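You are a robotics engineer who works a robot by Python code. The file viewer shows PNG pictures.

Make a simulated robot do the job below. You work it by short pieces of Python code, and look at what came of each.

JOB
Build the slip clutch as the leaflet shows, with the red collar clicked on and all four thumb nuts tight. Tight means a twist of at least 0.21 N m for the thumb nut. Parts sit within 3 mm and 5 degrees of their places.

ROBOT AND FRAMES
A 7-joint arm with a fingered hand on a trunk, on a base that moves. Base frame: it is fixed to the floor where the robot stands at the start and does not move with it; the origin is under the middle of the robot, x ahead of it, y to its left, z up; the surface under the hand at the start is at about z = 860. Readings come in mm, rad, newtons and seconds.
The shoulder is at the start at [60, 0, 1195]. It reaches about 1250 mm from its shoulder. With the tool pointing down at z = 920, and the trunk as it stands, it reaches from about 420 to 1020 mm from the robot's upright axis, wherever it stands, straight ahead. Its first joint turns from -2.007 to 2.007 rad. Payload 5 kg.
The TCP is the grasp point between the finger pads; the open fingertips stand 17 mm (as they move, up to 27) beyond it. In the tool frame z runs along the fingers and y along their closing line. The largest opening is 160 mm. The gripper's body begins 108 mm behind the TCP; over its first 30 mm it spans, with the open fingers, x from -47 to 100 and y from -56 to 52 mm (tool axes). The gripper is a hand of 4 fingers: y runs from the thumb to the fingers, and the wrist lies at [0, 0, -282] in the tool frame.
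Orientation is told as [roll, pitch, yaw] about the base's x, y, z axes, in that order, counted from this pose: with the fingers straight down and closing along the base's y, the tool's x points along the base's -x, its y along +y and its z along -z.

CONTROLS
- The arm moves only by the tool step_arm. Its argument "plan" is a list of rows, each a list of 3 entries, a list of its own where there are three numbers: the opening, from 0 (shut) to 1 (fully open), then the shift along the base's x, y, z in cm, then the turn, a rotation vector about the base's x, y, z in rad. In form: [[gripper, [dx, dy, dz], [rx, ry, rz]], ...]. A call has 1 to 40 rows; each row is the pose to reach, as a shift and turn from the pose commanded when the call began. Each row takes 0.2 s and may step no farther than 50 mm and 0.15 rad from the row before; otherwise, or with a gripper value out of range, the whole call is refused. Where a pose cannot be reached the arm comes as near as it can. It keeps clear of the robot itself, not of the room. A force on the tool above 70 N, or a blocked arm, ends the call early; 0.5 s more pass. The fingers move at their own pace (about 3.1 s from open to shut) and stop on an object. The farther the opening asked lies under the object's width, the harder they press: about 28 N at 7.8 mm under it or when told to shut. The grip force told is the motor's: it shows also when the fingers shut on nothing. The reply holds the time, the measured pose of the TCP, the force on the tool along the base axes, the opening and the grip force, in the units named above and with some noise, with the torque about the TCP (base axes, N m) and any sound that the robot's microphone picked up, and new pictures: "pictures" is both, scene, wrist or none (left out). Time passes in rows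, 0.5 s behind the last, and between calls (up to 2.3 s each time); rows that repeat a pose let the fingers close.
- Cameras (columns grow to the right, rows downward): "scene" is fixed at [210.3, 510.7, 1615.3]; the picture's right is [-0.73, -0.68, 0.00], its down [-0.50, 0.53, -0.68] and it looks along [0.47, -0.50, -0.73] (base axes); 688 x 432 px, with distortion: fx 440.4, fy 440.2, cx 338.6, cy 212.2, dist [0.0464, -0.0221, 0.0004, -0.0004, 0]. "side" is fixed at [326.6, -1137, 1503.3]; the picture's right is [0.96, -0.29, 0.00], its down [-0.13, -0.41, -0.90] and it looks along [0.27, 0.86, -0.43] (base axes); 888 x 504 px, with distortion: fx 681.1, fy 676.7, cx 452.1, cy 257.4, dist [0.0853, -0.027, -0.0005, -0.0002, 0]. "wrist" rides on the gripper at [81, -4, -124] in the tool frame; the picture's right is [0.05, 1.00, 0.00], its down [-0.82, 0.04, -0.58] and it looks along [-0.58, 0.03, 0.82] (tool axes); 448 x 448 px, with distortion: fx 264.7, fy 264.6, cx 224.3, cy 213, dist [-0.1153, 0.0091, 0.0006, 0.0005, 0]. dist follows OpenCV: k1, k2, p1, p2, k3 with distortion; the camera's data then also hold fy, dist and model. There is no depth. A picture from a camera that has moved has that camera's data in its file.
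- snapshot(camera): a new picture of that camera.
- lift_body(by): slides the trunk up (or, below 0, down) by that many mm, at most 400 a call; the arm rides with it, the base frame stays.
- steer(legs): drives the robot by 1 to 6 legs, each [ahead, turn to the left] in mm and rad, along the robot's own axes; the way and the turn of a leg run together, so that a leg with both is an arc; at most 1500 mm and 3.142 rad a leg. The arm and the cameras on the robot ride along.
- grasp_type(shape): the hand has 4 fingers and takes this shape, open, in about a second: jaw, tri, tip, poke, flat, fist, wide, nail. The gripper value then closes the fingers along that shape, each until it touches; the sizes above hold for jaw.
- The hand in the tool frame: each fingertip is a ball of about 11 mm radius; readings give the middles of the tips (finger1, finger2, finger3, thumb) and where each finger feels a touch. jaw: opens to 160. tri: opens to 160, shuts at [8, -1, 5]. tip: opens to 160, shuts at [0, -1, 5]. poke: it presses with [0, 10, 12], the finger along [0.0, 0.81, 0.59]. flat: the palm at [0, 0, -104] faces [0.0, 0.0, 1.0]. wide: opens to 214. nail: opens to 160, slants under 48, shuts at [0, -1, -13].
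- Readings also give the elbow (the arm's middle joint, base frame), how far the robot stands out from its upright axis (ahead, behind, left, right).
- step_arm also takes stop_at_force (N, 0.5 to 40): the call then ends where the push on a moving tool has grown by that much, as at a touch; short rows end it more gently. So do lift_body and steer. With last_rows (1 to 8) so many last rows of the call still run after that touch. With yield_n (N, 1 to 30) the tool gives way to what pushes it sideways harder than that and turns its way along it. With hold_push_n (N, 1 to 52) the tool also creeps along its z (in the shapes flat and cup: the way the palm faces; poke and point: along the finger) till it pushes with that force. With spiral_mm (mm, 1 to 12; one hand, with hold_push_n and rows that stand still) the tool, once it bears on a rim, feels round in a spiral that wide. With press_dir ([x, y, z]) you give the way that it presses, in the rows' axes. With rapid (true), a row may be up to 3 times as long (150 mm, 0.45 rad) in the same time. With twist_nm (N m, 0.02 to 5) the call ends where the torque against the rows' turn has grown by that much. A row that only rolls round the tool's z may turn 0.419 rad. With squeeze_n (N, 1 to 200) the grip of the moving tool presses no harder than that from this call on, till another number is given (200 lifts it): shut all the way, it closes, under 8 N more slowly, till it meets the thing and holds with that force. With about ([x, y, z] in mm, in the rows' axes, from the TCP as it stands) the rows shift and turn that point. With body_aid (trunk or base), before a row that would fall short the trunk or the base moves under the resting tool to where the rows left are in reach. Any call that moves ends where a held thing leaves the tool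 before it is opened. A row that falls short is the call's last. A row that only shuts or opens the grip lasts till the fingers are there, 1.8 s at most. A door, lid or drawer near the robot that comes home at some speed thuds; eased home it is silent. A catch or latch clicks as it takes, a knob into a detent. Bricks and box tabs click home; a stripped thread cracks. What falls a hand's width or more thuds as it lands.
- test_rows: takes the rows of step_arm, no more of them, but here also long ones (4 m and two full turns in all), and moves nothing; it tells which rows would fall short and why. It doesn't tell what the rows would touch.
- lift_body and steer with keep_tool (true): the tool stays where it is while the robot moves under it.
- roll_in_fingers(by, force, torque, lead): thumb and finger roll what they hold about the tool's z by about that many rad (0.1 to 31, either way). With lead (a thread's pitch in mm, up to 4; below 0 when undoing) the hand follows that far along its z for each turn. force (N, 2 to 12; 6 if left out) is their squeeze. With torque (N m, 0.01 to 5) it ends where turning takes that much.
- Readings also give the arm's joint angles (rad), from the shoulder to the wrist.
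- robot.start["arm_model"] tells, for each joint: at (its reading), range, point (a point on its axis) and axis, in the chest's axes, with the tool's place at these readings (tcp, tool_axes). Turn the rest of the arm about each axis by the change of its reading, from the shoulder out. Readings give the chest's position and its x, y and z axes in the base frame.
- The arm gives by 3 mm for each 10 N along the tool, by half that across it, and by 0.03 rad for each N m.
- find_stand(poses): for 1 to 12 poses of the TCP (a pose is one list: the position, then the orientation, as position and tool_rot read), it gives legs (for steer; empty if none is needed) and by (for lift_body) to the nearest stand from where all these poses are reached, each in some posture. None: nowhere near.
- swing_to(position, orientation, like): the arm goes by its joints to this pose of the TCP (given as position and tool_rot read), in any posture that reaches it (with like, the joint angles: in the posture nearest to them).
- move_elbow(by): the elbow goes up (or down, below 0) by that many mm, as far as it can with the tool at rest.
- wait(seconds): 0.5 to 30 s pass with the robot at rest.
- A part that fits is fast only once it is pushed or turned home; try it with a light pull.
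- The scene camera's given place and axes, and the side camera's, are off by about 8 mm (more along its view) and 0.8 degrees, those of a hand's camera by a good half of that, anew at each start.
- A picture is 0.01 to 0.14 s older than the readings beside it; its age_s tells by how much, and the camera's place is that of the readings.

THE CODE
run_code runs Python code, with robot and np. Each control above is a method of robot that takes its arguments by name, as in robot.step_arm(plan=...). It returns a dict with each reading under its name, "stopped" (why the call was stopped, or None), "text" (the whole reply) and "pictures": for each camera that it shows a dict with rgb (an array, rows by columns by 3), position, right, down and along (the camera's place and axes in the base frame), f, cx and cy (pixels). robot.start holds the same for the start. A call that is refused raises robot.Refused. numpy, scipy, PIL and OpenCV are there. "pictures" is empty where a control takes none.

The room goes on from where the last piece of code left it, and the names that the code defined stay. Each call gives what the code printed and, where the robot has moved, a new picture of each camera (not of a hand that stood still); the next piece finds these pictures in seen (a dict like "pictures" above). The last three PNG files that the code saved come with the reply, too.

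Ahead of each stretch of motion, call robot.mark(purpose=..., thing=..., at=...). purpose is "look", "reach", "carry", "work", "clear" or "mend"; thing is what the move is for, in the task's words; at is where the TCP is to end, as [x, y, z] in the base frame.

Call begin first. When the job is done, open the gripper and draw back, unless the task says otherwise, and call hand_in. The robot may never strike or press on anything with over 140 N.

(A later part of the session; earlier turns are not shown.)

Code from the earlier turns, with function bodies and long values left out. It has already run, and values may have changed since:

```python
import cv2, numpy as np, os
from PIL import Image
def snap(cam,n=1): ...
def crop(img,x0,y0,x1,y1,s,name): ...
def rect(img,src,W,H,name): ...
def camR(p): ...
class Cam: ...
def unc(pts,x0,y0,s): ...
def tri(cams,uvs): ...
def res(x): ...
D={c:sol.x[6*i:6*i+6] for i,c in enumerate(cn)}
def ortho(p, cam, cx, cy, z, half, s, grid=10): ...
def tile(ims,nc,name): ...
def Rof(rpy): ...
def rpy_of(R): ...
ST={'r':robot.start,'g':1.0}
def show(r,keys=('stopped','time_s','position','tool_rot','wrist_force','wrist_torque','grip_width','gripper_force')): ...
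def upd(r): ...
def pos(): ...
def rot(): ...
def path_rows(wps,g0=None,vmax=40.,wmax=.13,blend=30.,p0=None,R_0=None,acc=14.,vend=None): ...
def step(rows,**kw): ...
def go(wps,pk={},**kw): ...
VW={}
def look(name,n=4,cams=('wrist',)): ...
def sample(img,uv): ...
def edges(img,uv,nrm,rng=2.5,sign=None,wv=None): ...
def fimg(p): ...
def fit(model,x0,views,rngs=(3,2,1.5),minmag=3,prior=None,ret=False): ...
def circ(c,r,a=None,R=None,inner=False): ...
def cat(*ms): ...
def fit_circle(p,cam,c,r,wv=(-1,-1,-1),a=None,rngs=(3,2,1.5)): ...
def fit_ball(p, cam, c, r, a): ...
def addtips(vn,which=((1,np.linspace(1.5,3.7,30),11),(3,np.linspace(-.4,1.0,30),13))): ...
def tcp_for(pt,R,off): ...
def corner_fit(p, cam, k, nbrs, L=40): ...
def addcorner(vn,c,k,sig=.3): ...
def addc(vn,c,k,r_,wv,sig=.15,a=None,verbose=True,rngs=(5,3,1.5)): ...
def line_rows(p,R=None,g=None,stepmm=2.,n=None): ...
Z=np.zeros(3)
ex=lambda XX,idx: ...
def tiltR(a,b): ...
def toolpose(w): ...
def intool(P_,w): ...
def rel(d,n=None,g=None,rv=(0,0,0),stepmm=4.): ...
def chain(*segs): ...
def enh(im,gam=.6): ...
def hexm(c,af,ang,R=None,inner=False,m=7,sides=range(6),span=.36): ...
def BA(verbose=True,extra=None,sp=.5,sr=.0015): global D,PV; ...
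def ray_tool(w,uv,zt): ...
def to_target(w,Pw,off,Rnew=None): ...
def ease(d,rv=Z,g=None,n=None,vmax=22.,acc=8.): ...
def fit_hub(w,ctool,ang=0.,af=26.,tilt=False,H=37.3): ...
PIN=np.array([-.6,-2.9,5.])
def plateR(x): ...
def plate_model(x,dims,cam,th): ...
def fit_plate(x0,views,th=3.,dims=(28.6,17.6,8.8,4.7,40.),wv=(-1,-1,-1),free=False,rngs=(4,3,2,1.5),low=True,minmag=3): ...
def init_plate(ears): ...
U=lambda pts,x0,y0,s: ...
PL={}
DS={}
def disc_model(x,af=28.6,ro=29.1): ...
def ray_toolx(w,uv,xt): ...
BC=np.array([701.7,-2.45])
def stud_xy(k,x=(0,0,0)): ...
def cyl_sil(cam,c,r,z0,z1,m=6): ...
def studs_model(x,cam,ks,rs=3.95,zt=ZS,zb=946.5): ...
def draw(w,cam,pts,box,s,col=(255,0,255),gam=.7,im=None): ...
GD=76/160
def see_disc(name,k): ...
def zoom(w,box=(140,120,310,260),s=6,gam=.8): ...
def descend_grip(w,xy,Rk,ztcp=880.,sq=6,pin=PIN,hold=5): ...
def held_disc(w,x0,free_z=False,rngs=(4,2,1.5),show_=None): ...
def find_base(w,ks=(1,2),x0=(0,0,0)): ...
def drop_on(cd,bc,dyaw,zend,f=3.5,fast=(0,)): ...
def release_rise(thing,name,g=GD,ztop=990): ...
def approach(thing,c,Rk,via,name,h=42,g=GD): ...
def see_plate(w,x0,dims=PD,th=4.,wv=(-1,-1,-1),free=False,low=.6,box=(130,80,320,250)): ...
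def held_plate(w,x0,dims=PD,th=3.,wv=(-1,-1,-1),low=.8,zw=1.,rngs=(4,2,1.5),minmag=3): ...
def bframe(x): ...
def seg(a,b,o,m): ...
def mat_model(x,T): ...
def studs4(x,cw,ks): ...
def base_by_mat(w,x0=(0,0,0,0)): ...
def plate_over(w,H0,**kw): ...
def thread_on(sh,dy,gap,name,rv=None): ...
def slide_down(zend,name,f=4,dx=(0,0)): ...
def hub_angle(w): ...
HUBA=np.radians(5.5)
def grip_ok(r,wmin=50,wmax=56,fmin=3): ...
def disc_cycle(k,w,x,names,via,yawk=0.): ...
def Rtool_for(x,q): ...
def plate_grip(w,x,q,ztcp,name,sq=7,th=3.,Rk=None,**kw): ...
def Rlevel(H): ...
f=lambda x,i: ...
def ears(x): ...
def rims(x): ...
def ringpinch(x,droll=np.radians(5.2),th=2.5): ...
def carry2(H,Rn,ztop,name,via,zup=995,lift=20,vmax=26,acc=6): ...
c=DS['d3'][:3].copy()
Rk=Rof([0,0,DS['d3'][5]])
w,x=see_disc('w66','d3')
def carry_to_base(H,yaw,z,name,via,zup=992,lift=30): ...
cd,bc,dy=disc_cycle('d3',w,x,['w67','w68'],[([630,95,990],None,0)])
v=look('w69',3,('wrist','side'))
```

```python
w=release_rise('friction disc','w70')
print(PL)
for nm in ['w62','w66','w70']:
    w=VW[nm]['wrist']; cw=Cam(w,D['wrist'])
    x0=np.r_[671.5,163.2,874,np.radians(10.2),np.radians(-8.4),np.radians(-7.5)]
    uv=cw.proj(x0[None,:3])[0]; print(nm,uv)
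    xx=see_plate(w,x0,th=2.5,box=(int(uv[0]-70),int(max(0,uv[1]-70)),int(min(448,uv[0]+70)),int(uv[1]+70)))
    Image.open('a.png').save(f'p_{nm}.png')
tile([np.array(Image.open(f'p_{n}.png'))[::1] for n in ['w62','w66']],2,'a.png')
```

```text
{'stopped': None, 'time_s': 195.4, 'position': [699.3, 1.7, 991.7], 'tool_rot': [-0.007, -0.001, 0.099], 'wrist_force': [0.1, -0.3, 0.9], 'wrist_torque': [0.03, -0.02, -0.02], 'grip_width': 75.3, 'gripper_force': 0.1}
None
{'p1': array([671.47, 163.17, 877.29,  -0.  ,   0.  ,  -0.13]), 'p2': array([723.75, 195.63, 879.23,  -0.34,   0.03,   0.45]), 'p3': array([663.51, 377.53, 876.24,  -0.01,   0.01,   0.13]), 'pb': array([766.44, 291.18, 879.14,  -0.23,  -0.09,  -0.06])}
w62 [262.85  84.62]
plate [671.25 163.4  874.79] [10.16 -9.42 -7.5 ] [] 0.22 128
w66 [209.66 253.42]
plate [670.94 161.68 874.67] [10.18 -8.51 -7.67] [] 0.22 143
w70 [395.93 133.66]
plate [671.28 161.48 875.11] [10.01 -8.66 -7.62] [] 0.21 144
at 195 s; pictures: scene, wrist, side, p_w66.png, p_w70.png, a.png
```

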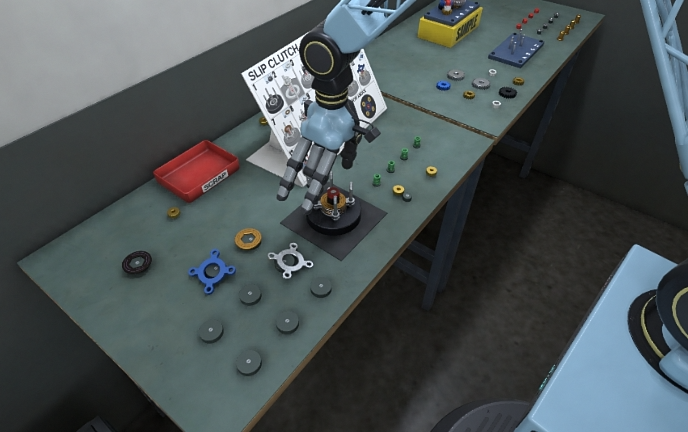

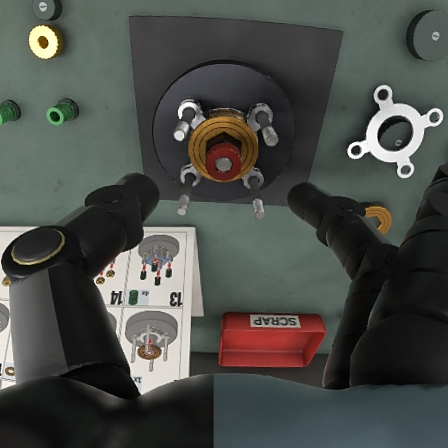

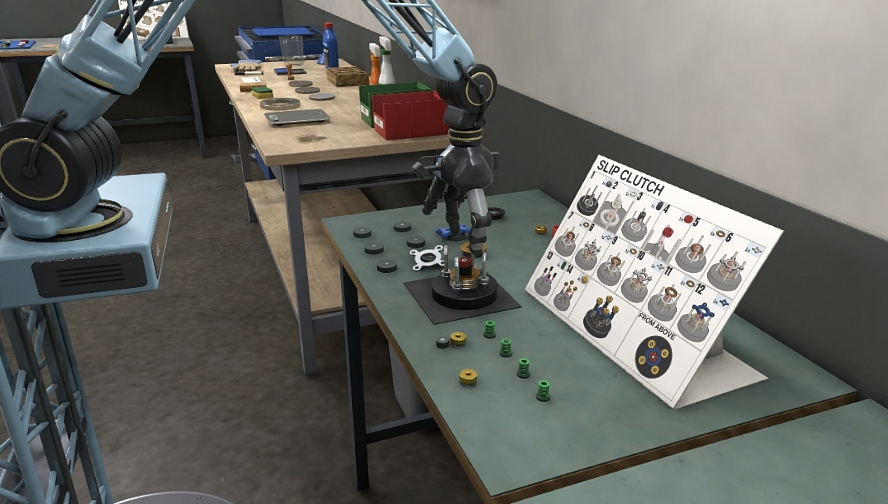

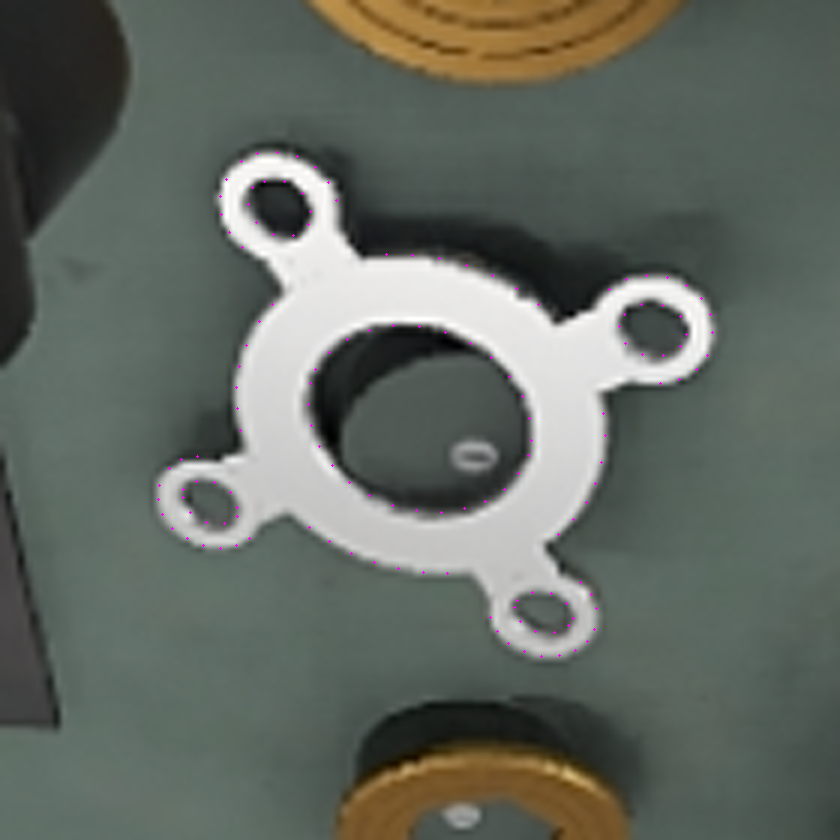

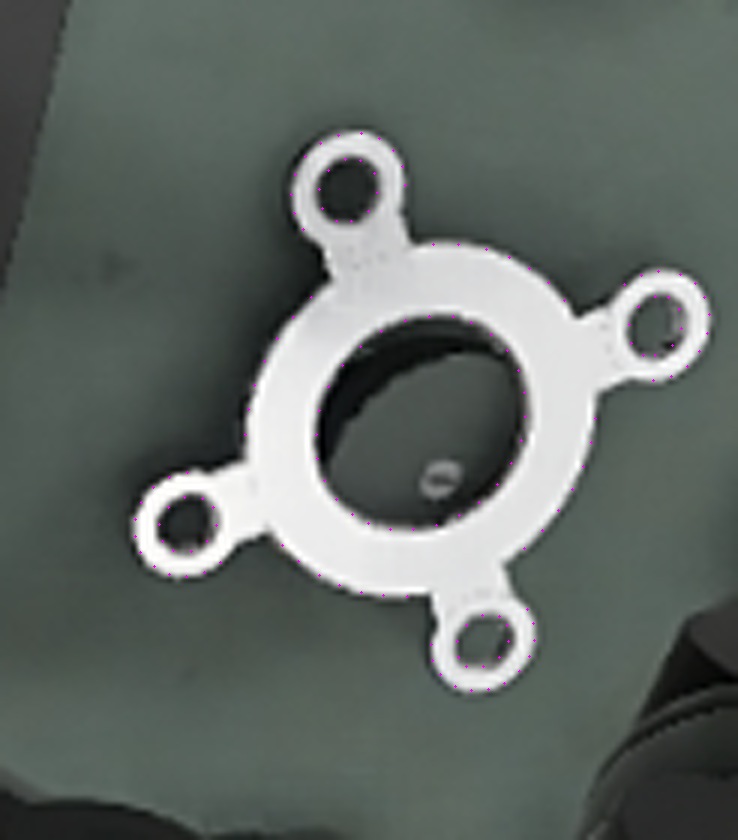

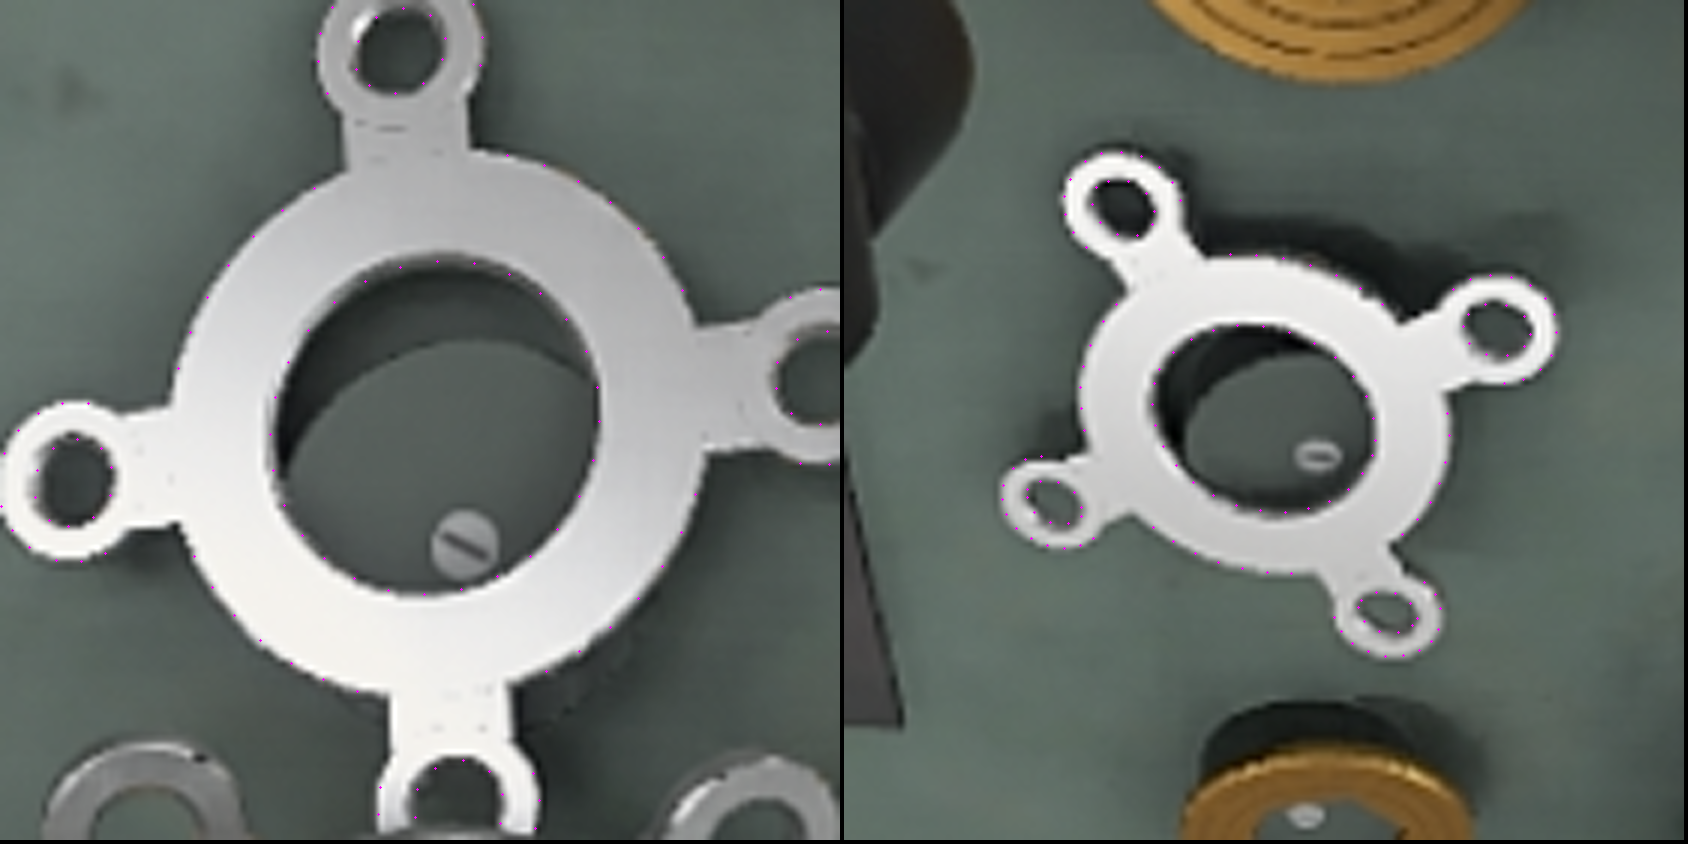

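```python
xp=np.r_[671.2,162.3,874.8,np.radians([10.1,-8.7,-7.6])]
u=np.array([-np.sin(xp[5]),np.cos(xp[5]),0]); Rk=Rof([0,0,xp[5]])
c=np.r_[xp[:2],875]+9*u
w=approach('steel plate',c,Rk,[([688,105,990],None,GD)],'w71')
xp=see_plate(w,xp,th=2.5,box=(130,80,320,250))
cw=Cam(w,D['wrist'])
Image.fromarray(enh(ortho(w,cw,674,168,872,35,12,5),.7)).save('b.png')
```

```text
{'stopped': None, 'time_s': 197.8, 'position': [672.6, 172.0, 921.5], 'tool_rot': [0.001, 0.001, -0.131], 'wrist_force': [-0.8, -0.7, 0.5], 'wrist_torque': [0.02, 0.0, -0.03], 'grip_width': 75.3, 'gripper_force': 0.0}
plate [670.69 161.25 875.83] [ 9.48 -8.57 -7.86] [] 0.24 141
at 198 s; pictures: scene, wrist, side, a.png, b.png
```

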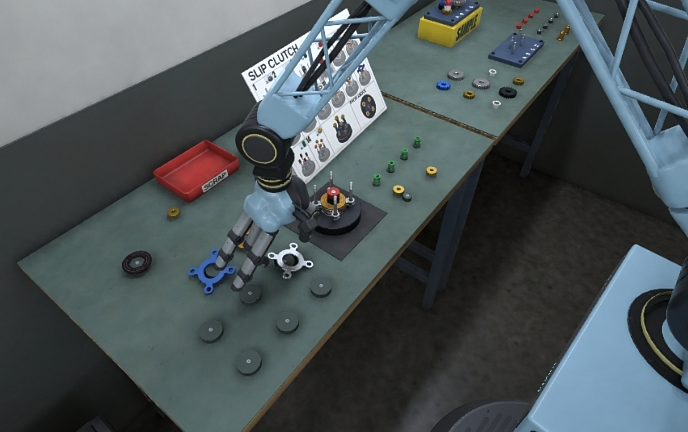

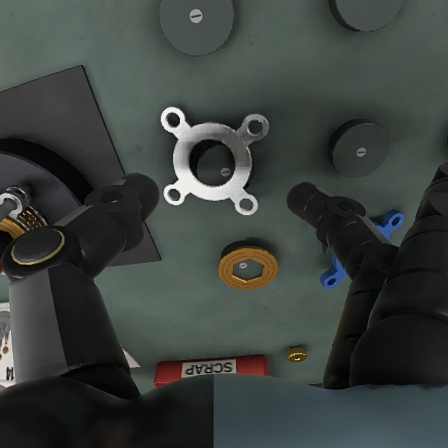

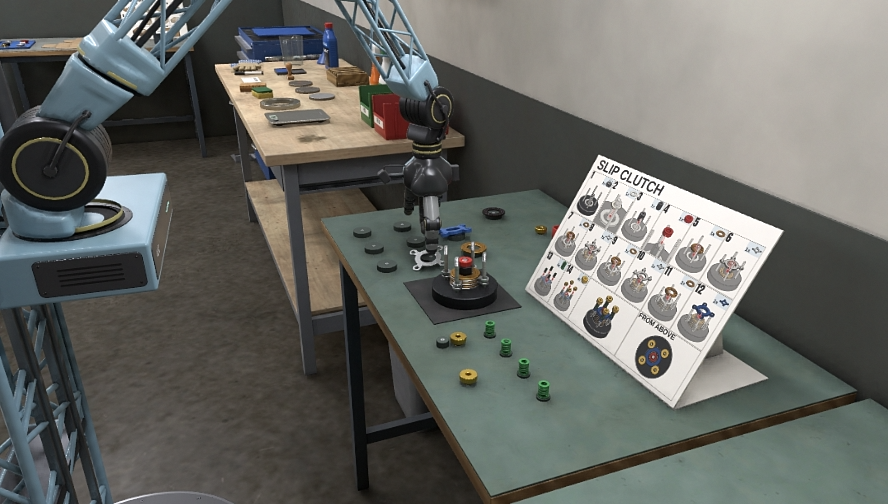

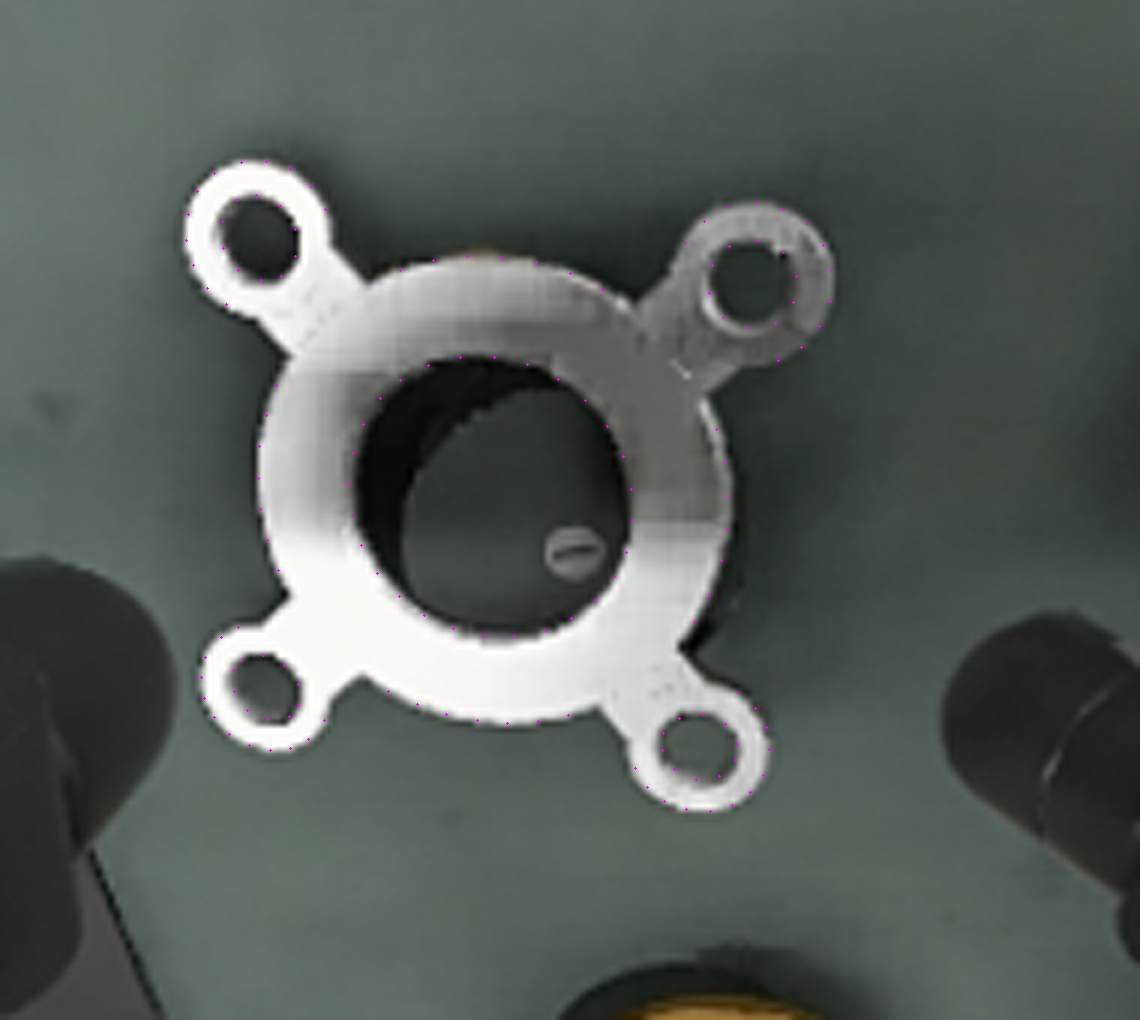

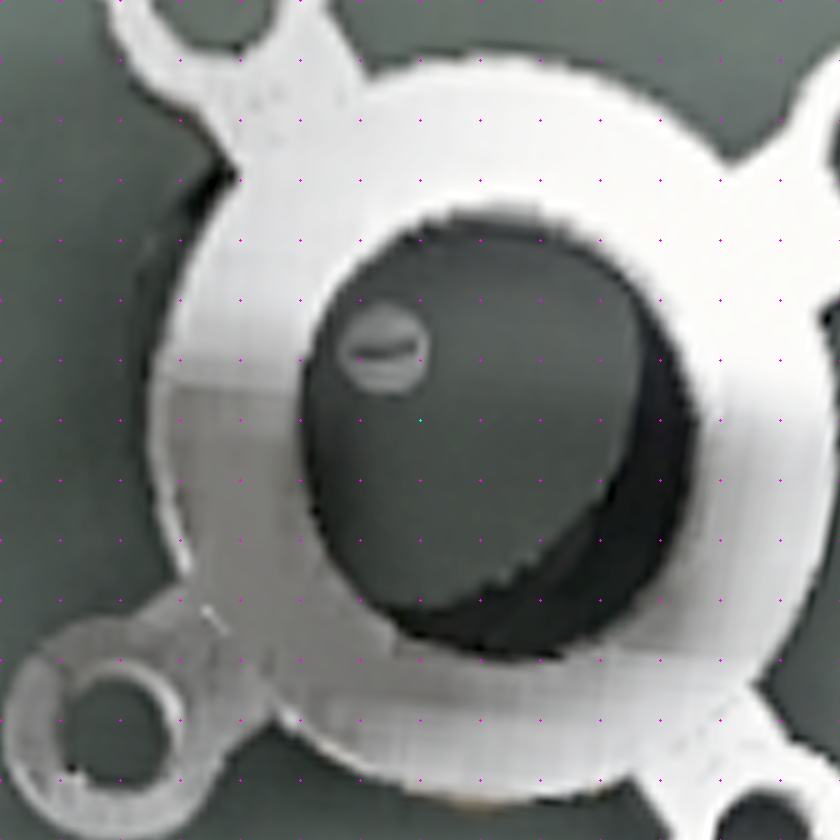

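```python
u=np.array([-np.sin(xp[5]),np.cos(xp[5]),0]); Rk=Rof([0,0,xp[5]])
c=np.r_[xp[:2],875]+10*u
p_,R_=toolpose(w); d,rv=to_target(w,c,PIN,Rk); d[2]=880.3-(p_[2]+pos()[2])/2; print(d,rv)
rows=ease(d,rv,acc=7); e=rows[-1]
robot.mark(purpose='work',thing='steel plate',at=list(pos()+d))
rows+=[e,[62/160,e[1],e[2]],[58/160,e[1],e[2]],[55/160,e[1],e[2]],[55/160,e[1],e[2]],[55/160,e[1],e[2]],[68/160,e[1]-0.3*u,e[2]],[68/160,e[1]-0.3*u,e[2]]]
r=step(rows,squeeze_n=5); show(r); print(r['fingertips'],r.get('touch'),r.get('heard'))
v=look('w72',4,('wrist','side')); w=v['wrist']
x0=np.r_[xp[:2]+7*u[:2],875,0,0,xp[5]]
xq=see_plate(w,x0,th=2.5,box=(140,110,310,270)); print(intool(xq[:3],w))
crop(v['side']['rgb'],390,210,480,290,10,'b.png')
```

```text
[ -1.49   1.68 -41.02] [-0.   -0.   -0.01]
{'stopped': None, 'time_s': 201.4, 'position': [670.9, 172.6, 880.2], 'tool_rot': [0.0, 0.0, -0.137], 'wrist_force': [0.6, 0.4, 0.9], 'wrist_torque': [-0.03, 0.04, 0.02], 'grip_width': 66.7, 'gripper_force': 0.0}
[[30.1, 124.7, -15.5], [0.0, 43.7, 6.3], [-30.2, 124.5, -14.7], [-0.5, -46.6, 4.1]] None None
plate [673.22 166.36 872.29] [ -3.19   0.54 -12.28] [] 0.36 67
[-3.34 -5.76  6.69]
at 201 s; pictures: scene, wrist, side, a.png, b.png
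```

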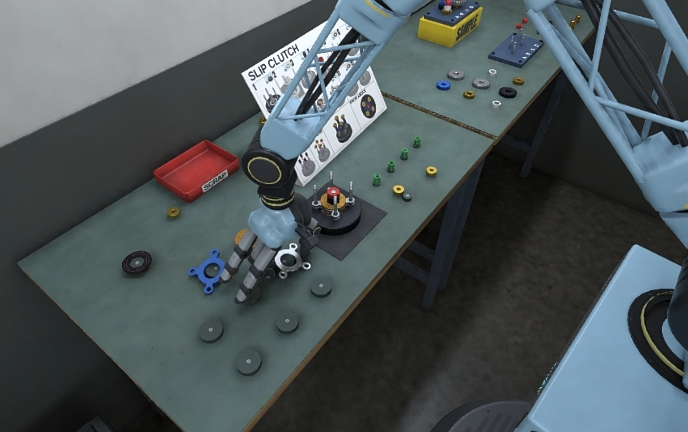

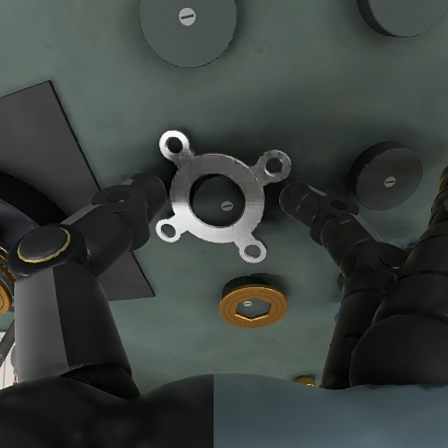

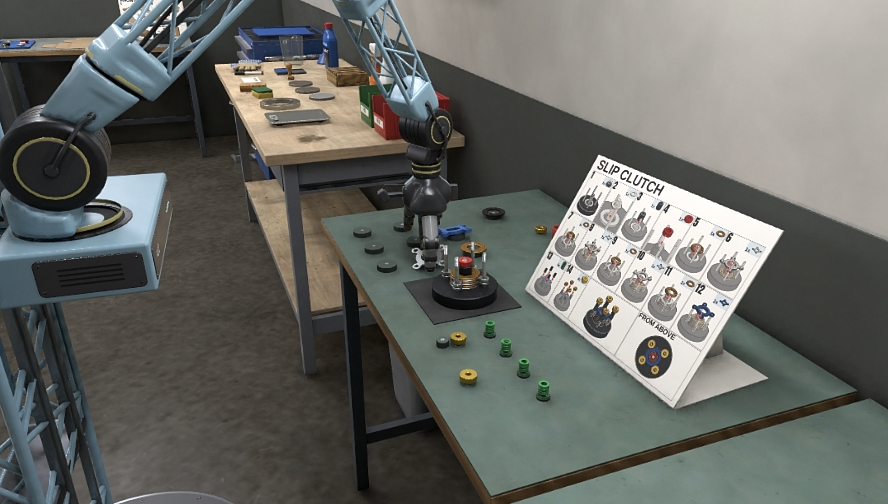

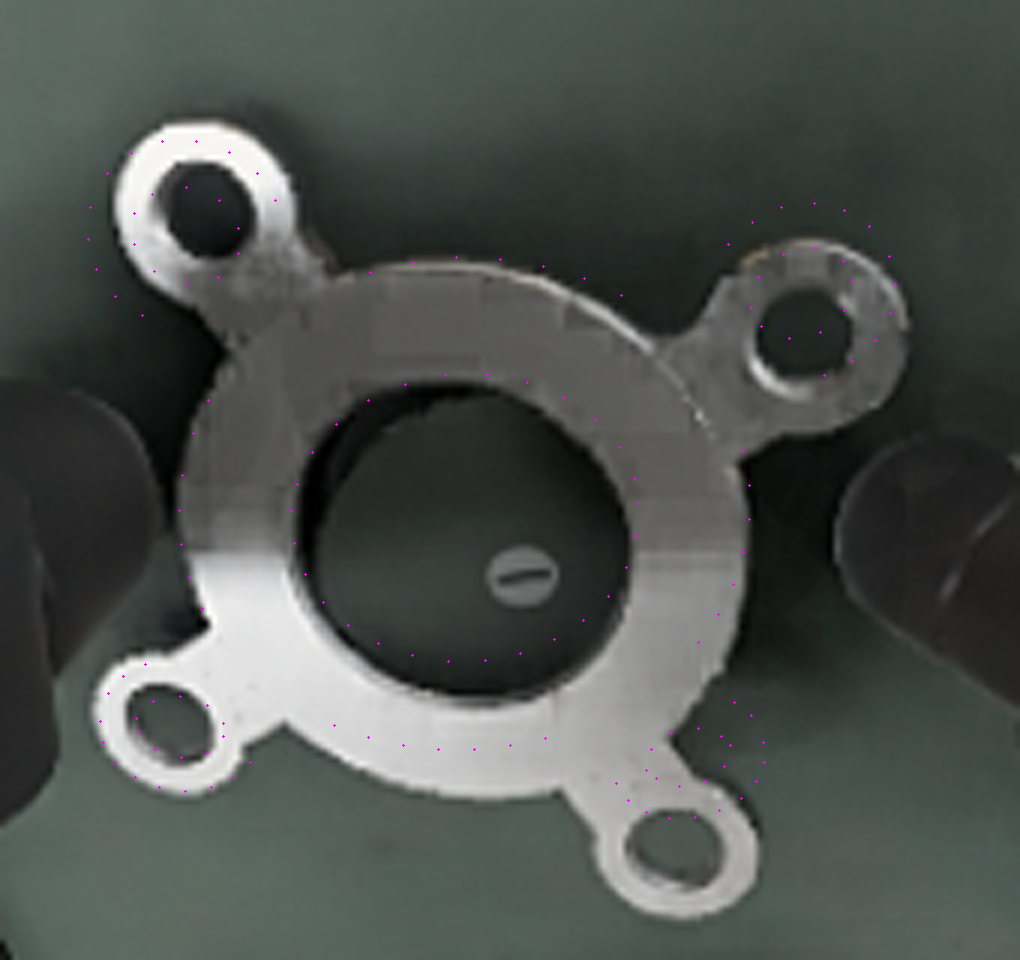

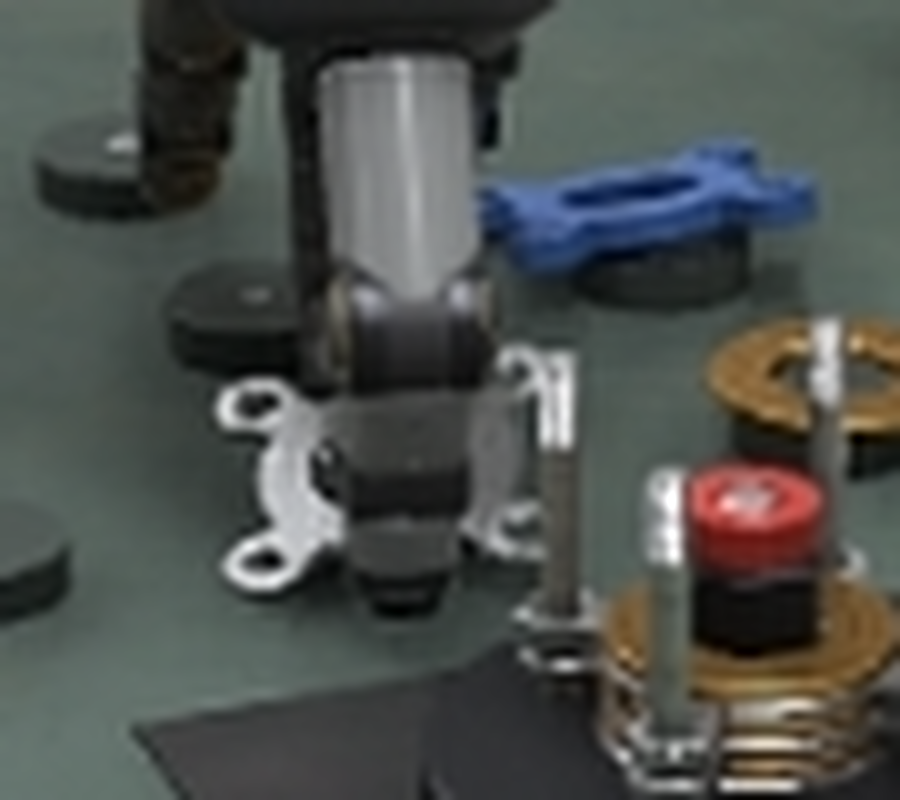

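```python
x0=np.r_[673,165,875.5,np.radians([10,-10,-13])]
xq=see_plate(w,x0,th=2.5,box=(140,110,310,270)); xq=see_plate(w,xq,th=2.5,box=(140,110,310,270)); print(intool(xq[:3],w), toolpose(w)[0])
cw=Cam(w,D['wrist'])
rc=cw.onz(np.array([140+522/6-.5,110+576/6-.5]),872); print('rest',rc, rc[:2]-xq[:2])
Image.fromarray(enh(ortho(w,cw,rc[0],rc[1],872,35,12,5),.6)).save('b.png')
```

```text
plate [673.25 165.26 875.89] [ 10.41  -9.5  -13.4 ] [] 0.27 133
plate [673.25 165.26 875.89] [ 10.41  -9.5  -13.4 ] [] 0.27 133
[-3.52 -6.84  3.09] [670.72 172.53 878.98]
rest [679.26 171.37 872.  ] [6.   6.11]
at 201 s; pictures: a.png, b.png
```

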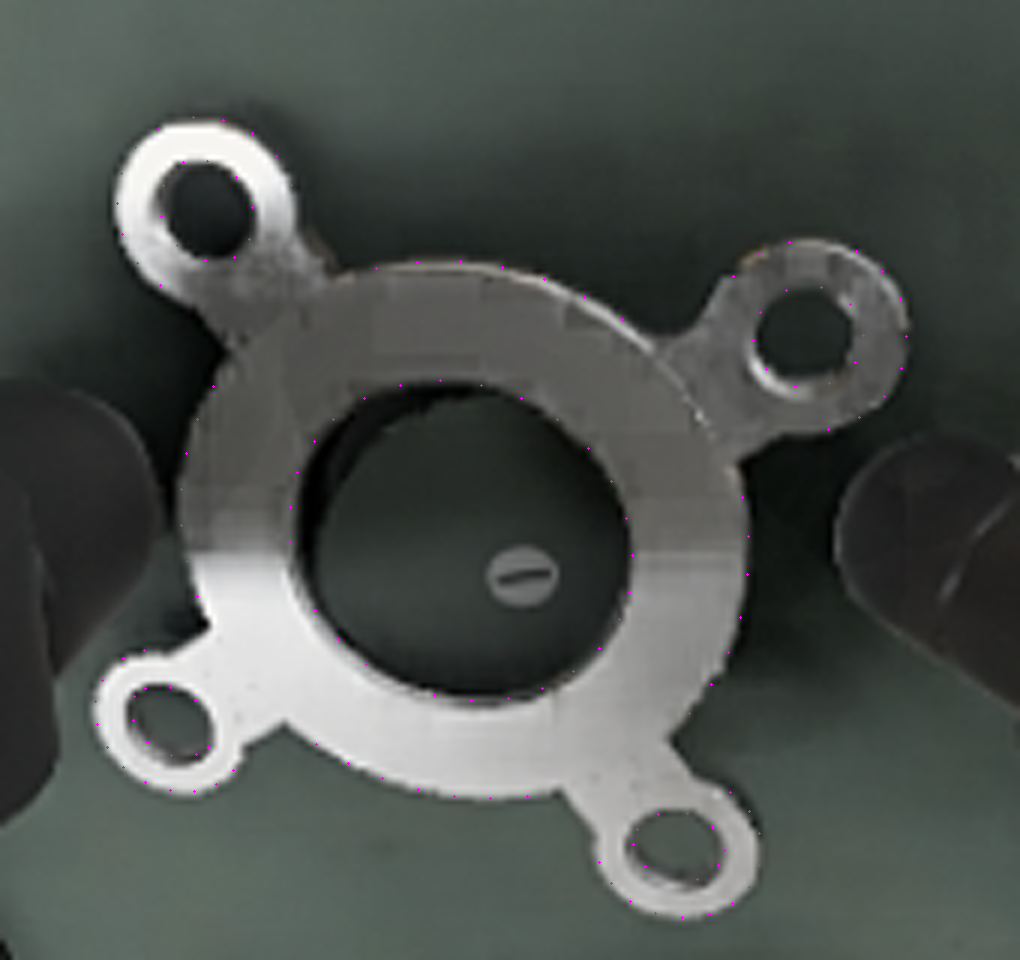

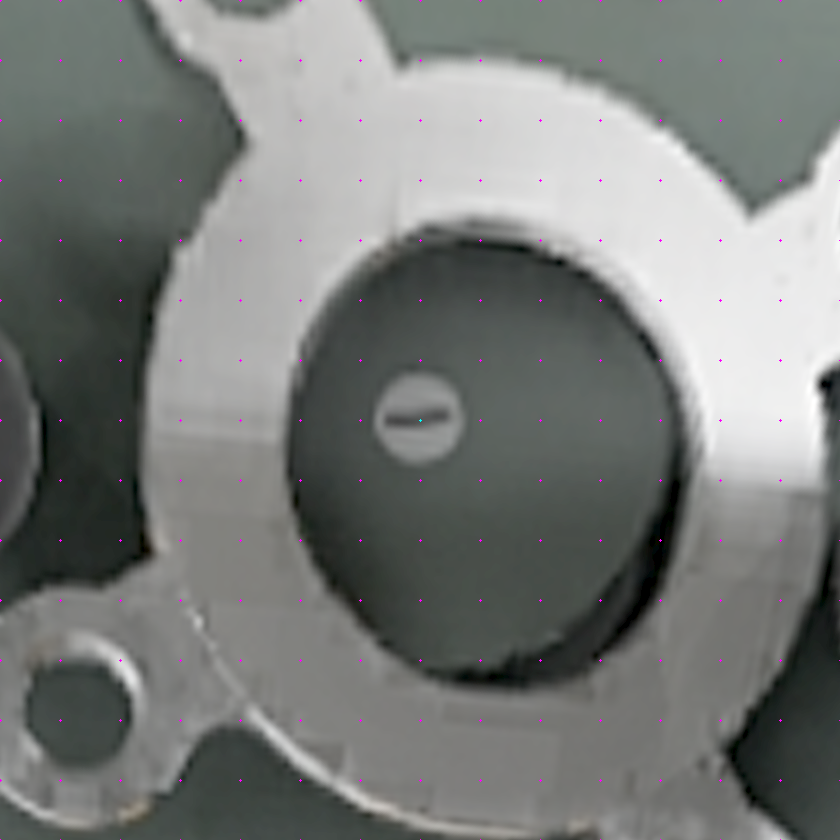

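```python
Rk=Rof([0,0,np.radians(-13.4)]); u=np.array([-np.sin(xq[5]),np.cos(xq[5]),0])
# pinch centre so that the thumb's ball ends 31.6 mm from the plate's present centre
half=(66.7+23.6)/2
c1=np.r_[xq[:2],875]+(half-31.6)*u
d1,rv=to_target(w,c1,PIN,Rk); d1[2]=0
c2=np.r_[xq[:2],875]+np.array([1.8,2.8,0])
d2,_=to_target(w,c2,PIN,Rk); d2[2]=0; print(d1,d2,rv)
robot.mark(purpose='work',thing='steel plate',at=list(pos()+d1))
g=ST['g']
rows=[[g,d1*t/10,rv*min(1,t*2)] for t in (.3,.55,.75,.9,1,1)]+[[g,(d1+(d2-d1)*t)/10,rv] for t in (.5,1)]
r=step(rows,stop_at_force=4); show(r); print(r['fingertips'],r.get('touch'),r.get('heard'))
v=look('w73',4,('wrist','side')); w=v['wrist']
Image.fromarray(zoom(w,(140,110,310,270))).save('a.png')
crop(v['side']['rgb'],390,210,480,290,10,'b.png')
```

```text
[5.76 8.87 0.  ] [ 4.42 -1.51  0.  ] [-0.   -0.   -0.09]
{'stopped': None, 'time_s': 203.4, 'position': [674.7, 169.3, 880.3], 'tool_rot': [0.0, 0.001, -0.228], 'wrist_force': [0.4, 0.2, 0.2], 'wrist_torque': [0.01, 0.03, -0.05], 'grip_width': 66.7, 'gripper_force': 0.1}
[[30.1, 124.7, -15.5], [0.0, 43.7, 6.3], [-30.2, 124.5, -14.7], [-0.1, -45.1, 3.6]] None None
at 203 s; pictures: scene, wrist, side, a.png, b.png
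```

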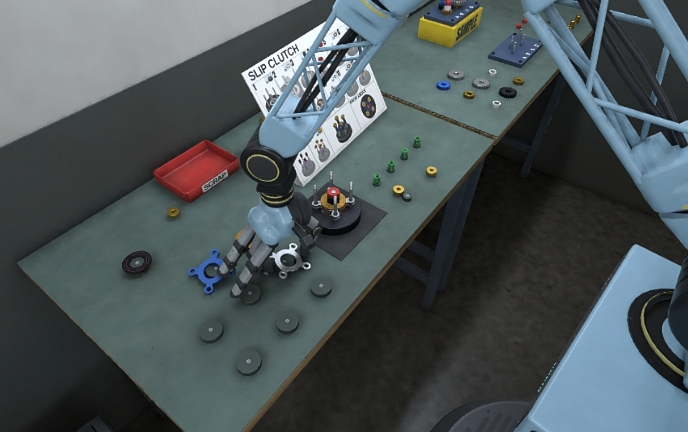

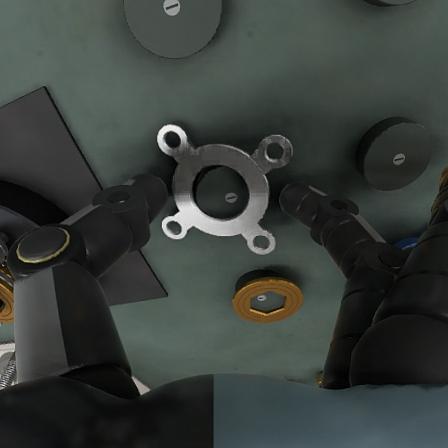

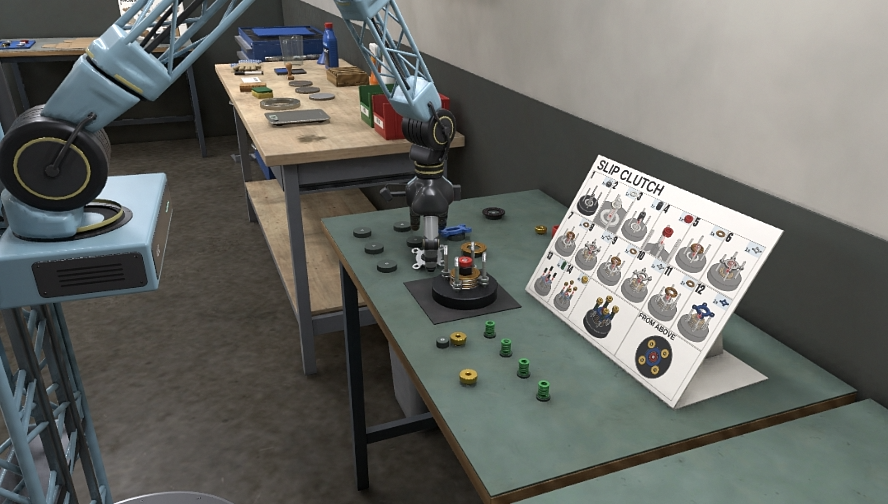

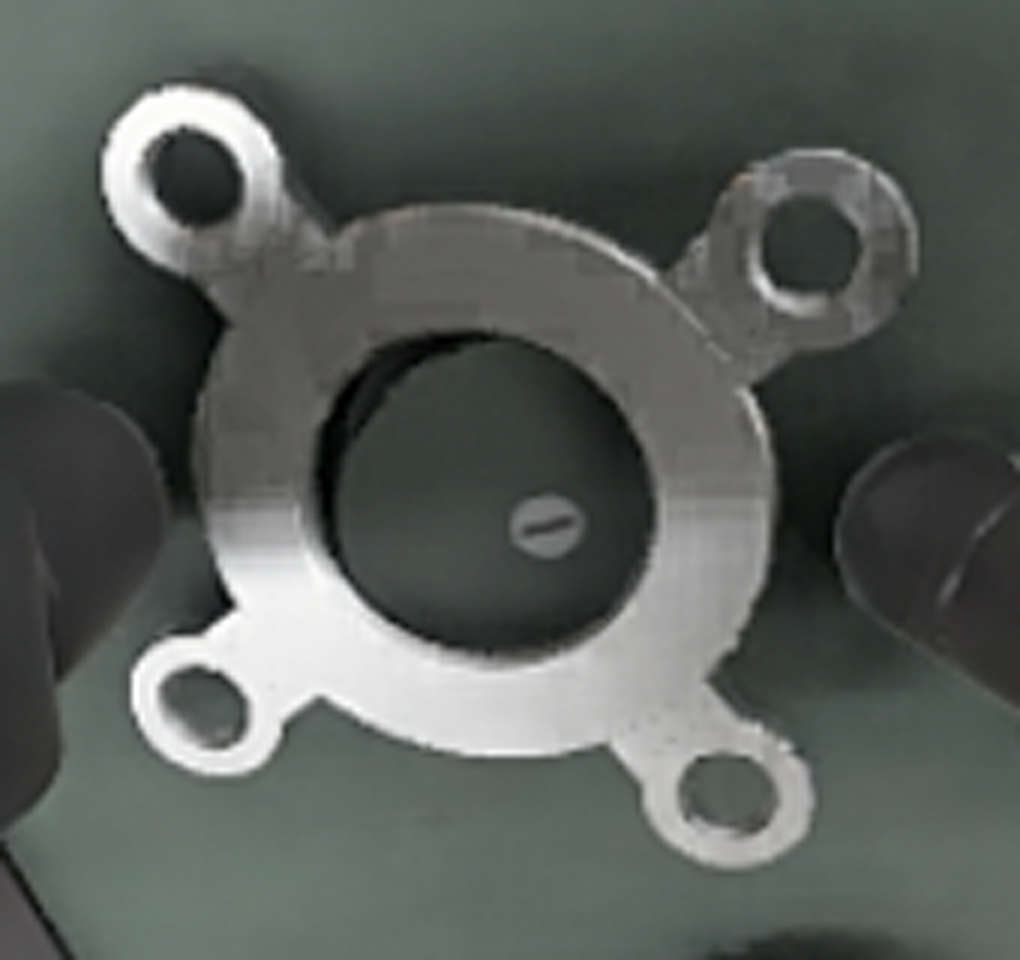

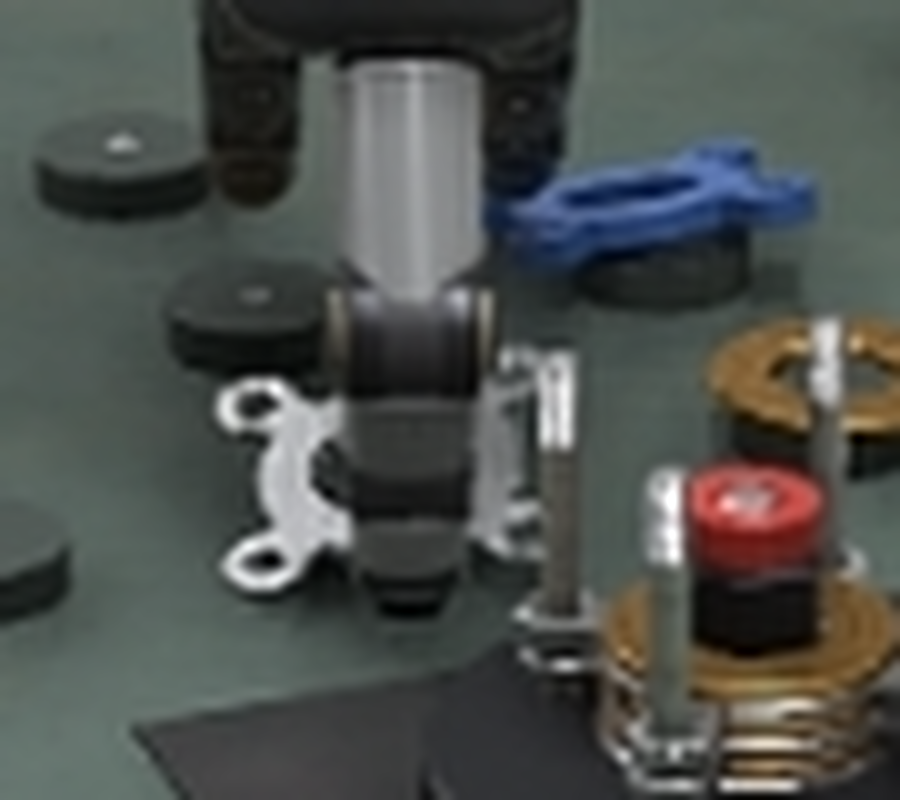

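```python
xq2=see_plate(w,xq,th=2.5,box=(140,110,310,270)); print(intool(xq2[:3],w), toolpose(w)[0])
cw=Cam(w,D['wrist'])
rc=cw.onz(np.array([140+547/6-.5,110+526/6-.5]),872); print('rest',rc, rc[:2]-xq2[:2])
Rp=plateR(xq2)
for s in (-1,1): print('rim',s,intool(xq2[:3]+s*28.5*Rp[:,1],w))
p_,R_=toolpose(w)
# draw balls
im=zoom(w,(120,110,330,270))
for tip in ([ -0.1,-45.1-1.6,3.6],[0,43.7-1.6,6.3]):
    c=p_+R_@np.array(tip); v_=c-cw.C; v_/=np.linalg.norm(v_); a=np.cross(v_,[0,0,1]); a/=np.linalg.norm(a); b=np.cross(v_,a)
    t=np.linspace(0,6.28,40); pts=c+11*(np.outer(np.cos(t),a)+np.outer(np.sin(t),b))
    im=draw(w,cw,pts,np.array([120,110,330,270]),6,im=im)
Image.fromarray(im).save('a.png')
a=VW['w72']['side']['rgb'].astype(int); b=VW['w73']['side']['rgb'].astype(int); c0=VW['w70']['side']['rgb'].astype(int)
tile([cv2.resize(i[235:280,400:460].astype(np.uint8),None,fx=10,fy=10,interpolation=cv2.INTER_CUBIC) for i in (c0,a,b,np.clip(128+2*(b-a),0,255))],2,'b.png')
```

```text
plate [672.4  164.87 876.24] [ 10.33  -9.59 -13.19] [] 0.25 131
[ 2.1  -5.15  2.93] [675.62 169.41 879.16]
rest [678.65 170.97 872.  ] [6.25 6.1 ]
rim -1 [  1.75 -33.     8.98]
rim 1 [ 2.45 22.7  -3.12]
at 203 s; pictures: a.png, b.png
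```

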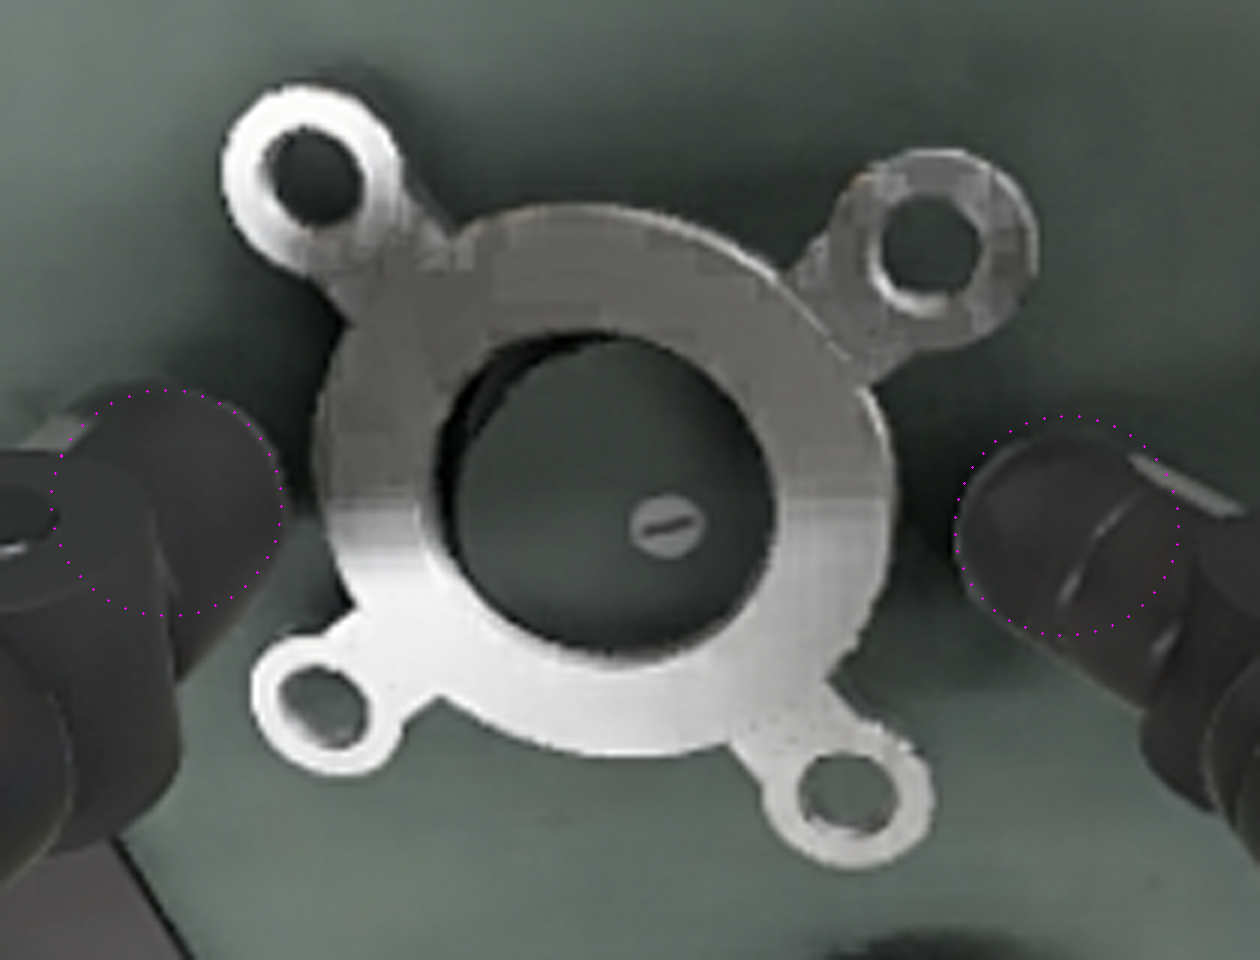

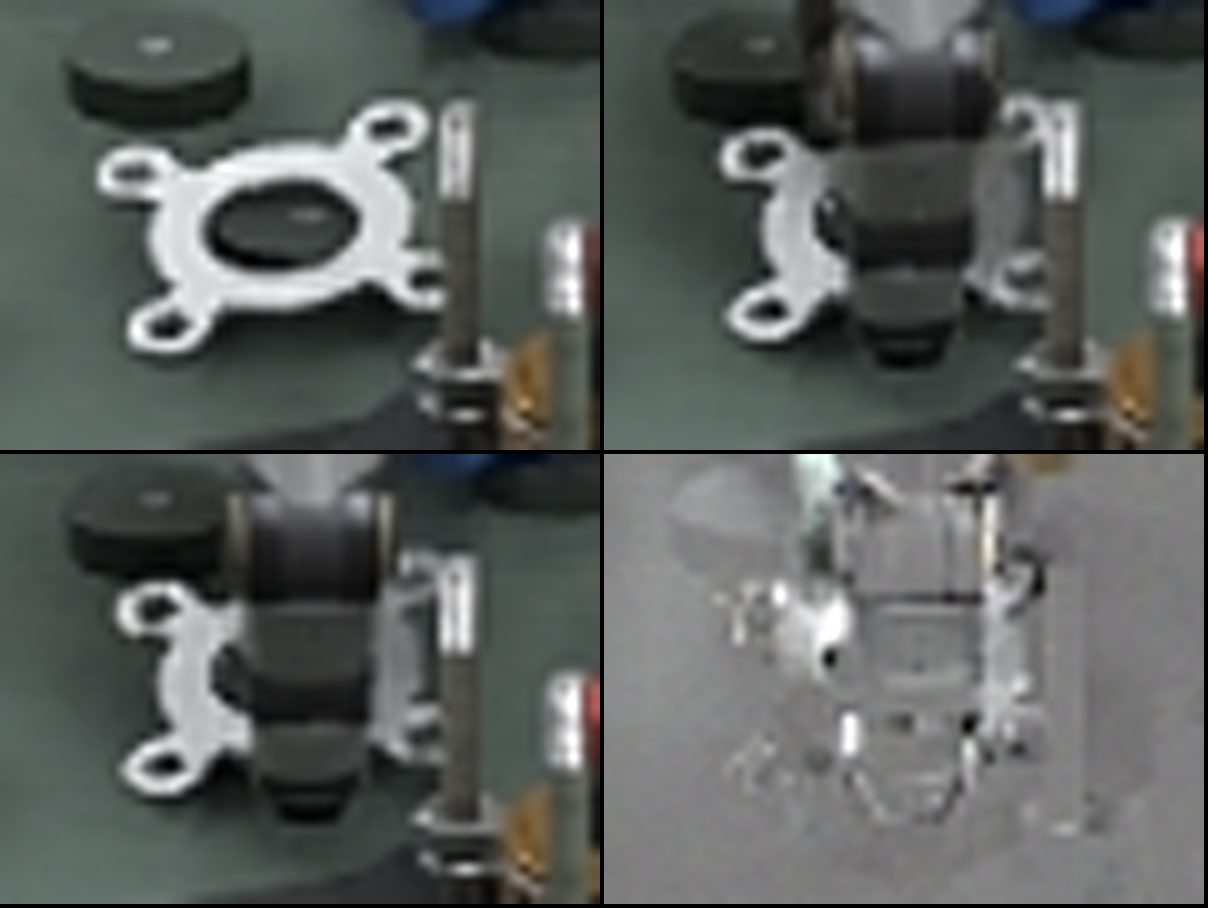

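```python
xq=xq2
u=np.array([-np.sin(xq[5]),np.cos(xq[5]),0]); ex=np.array([np.cos(xq[5]),np.sin(xq[5]),0])
Pw=np.r_[xq[:2],0]+23*(np.cos(.2)*u+np.sin(.2)*ex)
d,_=to_target(w,Pw,[-0.6,42.1,6.3]); d[2]=0; print(d)
p=pos(); robot.mark(purpose='work',thing='steel plate',at=list(p+d+[0,0,13]))
g=ST['g']
pts=[[0,0,8],[0,0,17],d*.3+[0,0,22],d*.75+[0,0,23],d+[0,0,21],d+[0,0,18],d+[0,0,16],d+[0,0,14.5],d+[0,0,13],d+[0,0,12]]
r=step([[g,np.array(q)/10,Z] for q in pts],stop_at_force=3); show(r); print(r['fingertips'],r.get('touch'),r.get('heard'))
v=look('w74',4,('wrist','side')); w=v['wrist']
Image.fromarray(zoom(w,(170,100,340,260))).save('a.png')
crop(v['side']['rgb'],390,210,480,290,10,'b.png')
```

```text
[ -3.77 -24.49   0.  ]
{'stopped': "stopped in row 10: the force on the tool changed by as much as was asked; the commanded pose now lies on the row's line, as far along as the tool got", 'time_s': 206.6, 'position': [672.4, 145.7, 895.5], 'tool_rot': [0.002, 0.001, -0.228], 'wrist_force': [0.5, -0.8, 0.2], 'wrist_torque': [0.0, -0.01, -0.04], 'grip_width': 67.7, 'gripper_force': 0.1}
[[30.1, 124.7, -15.5], [-0.6, 44.5, 5.8], [-30.2, 124.5, -14.7], [-0.6, -46.1, 3.8]] [None, [-0.9, 45.1, 18.4], None, None] None
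at 207 s; pictures: scene, wrist, side, a.png, b.png
```

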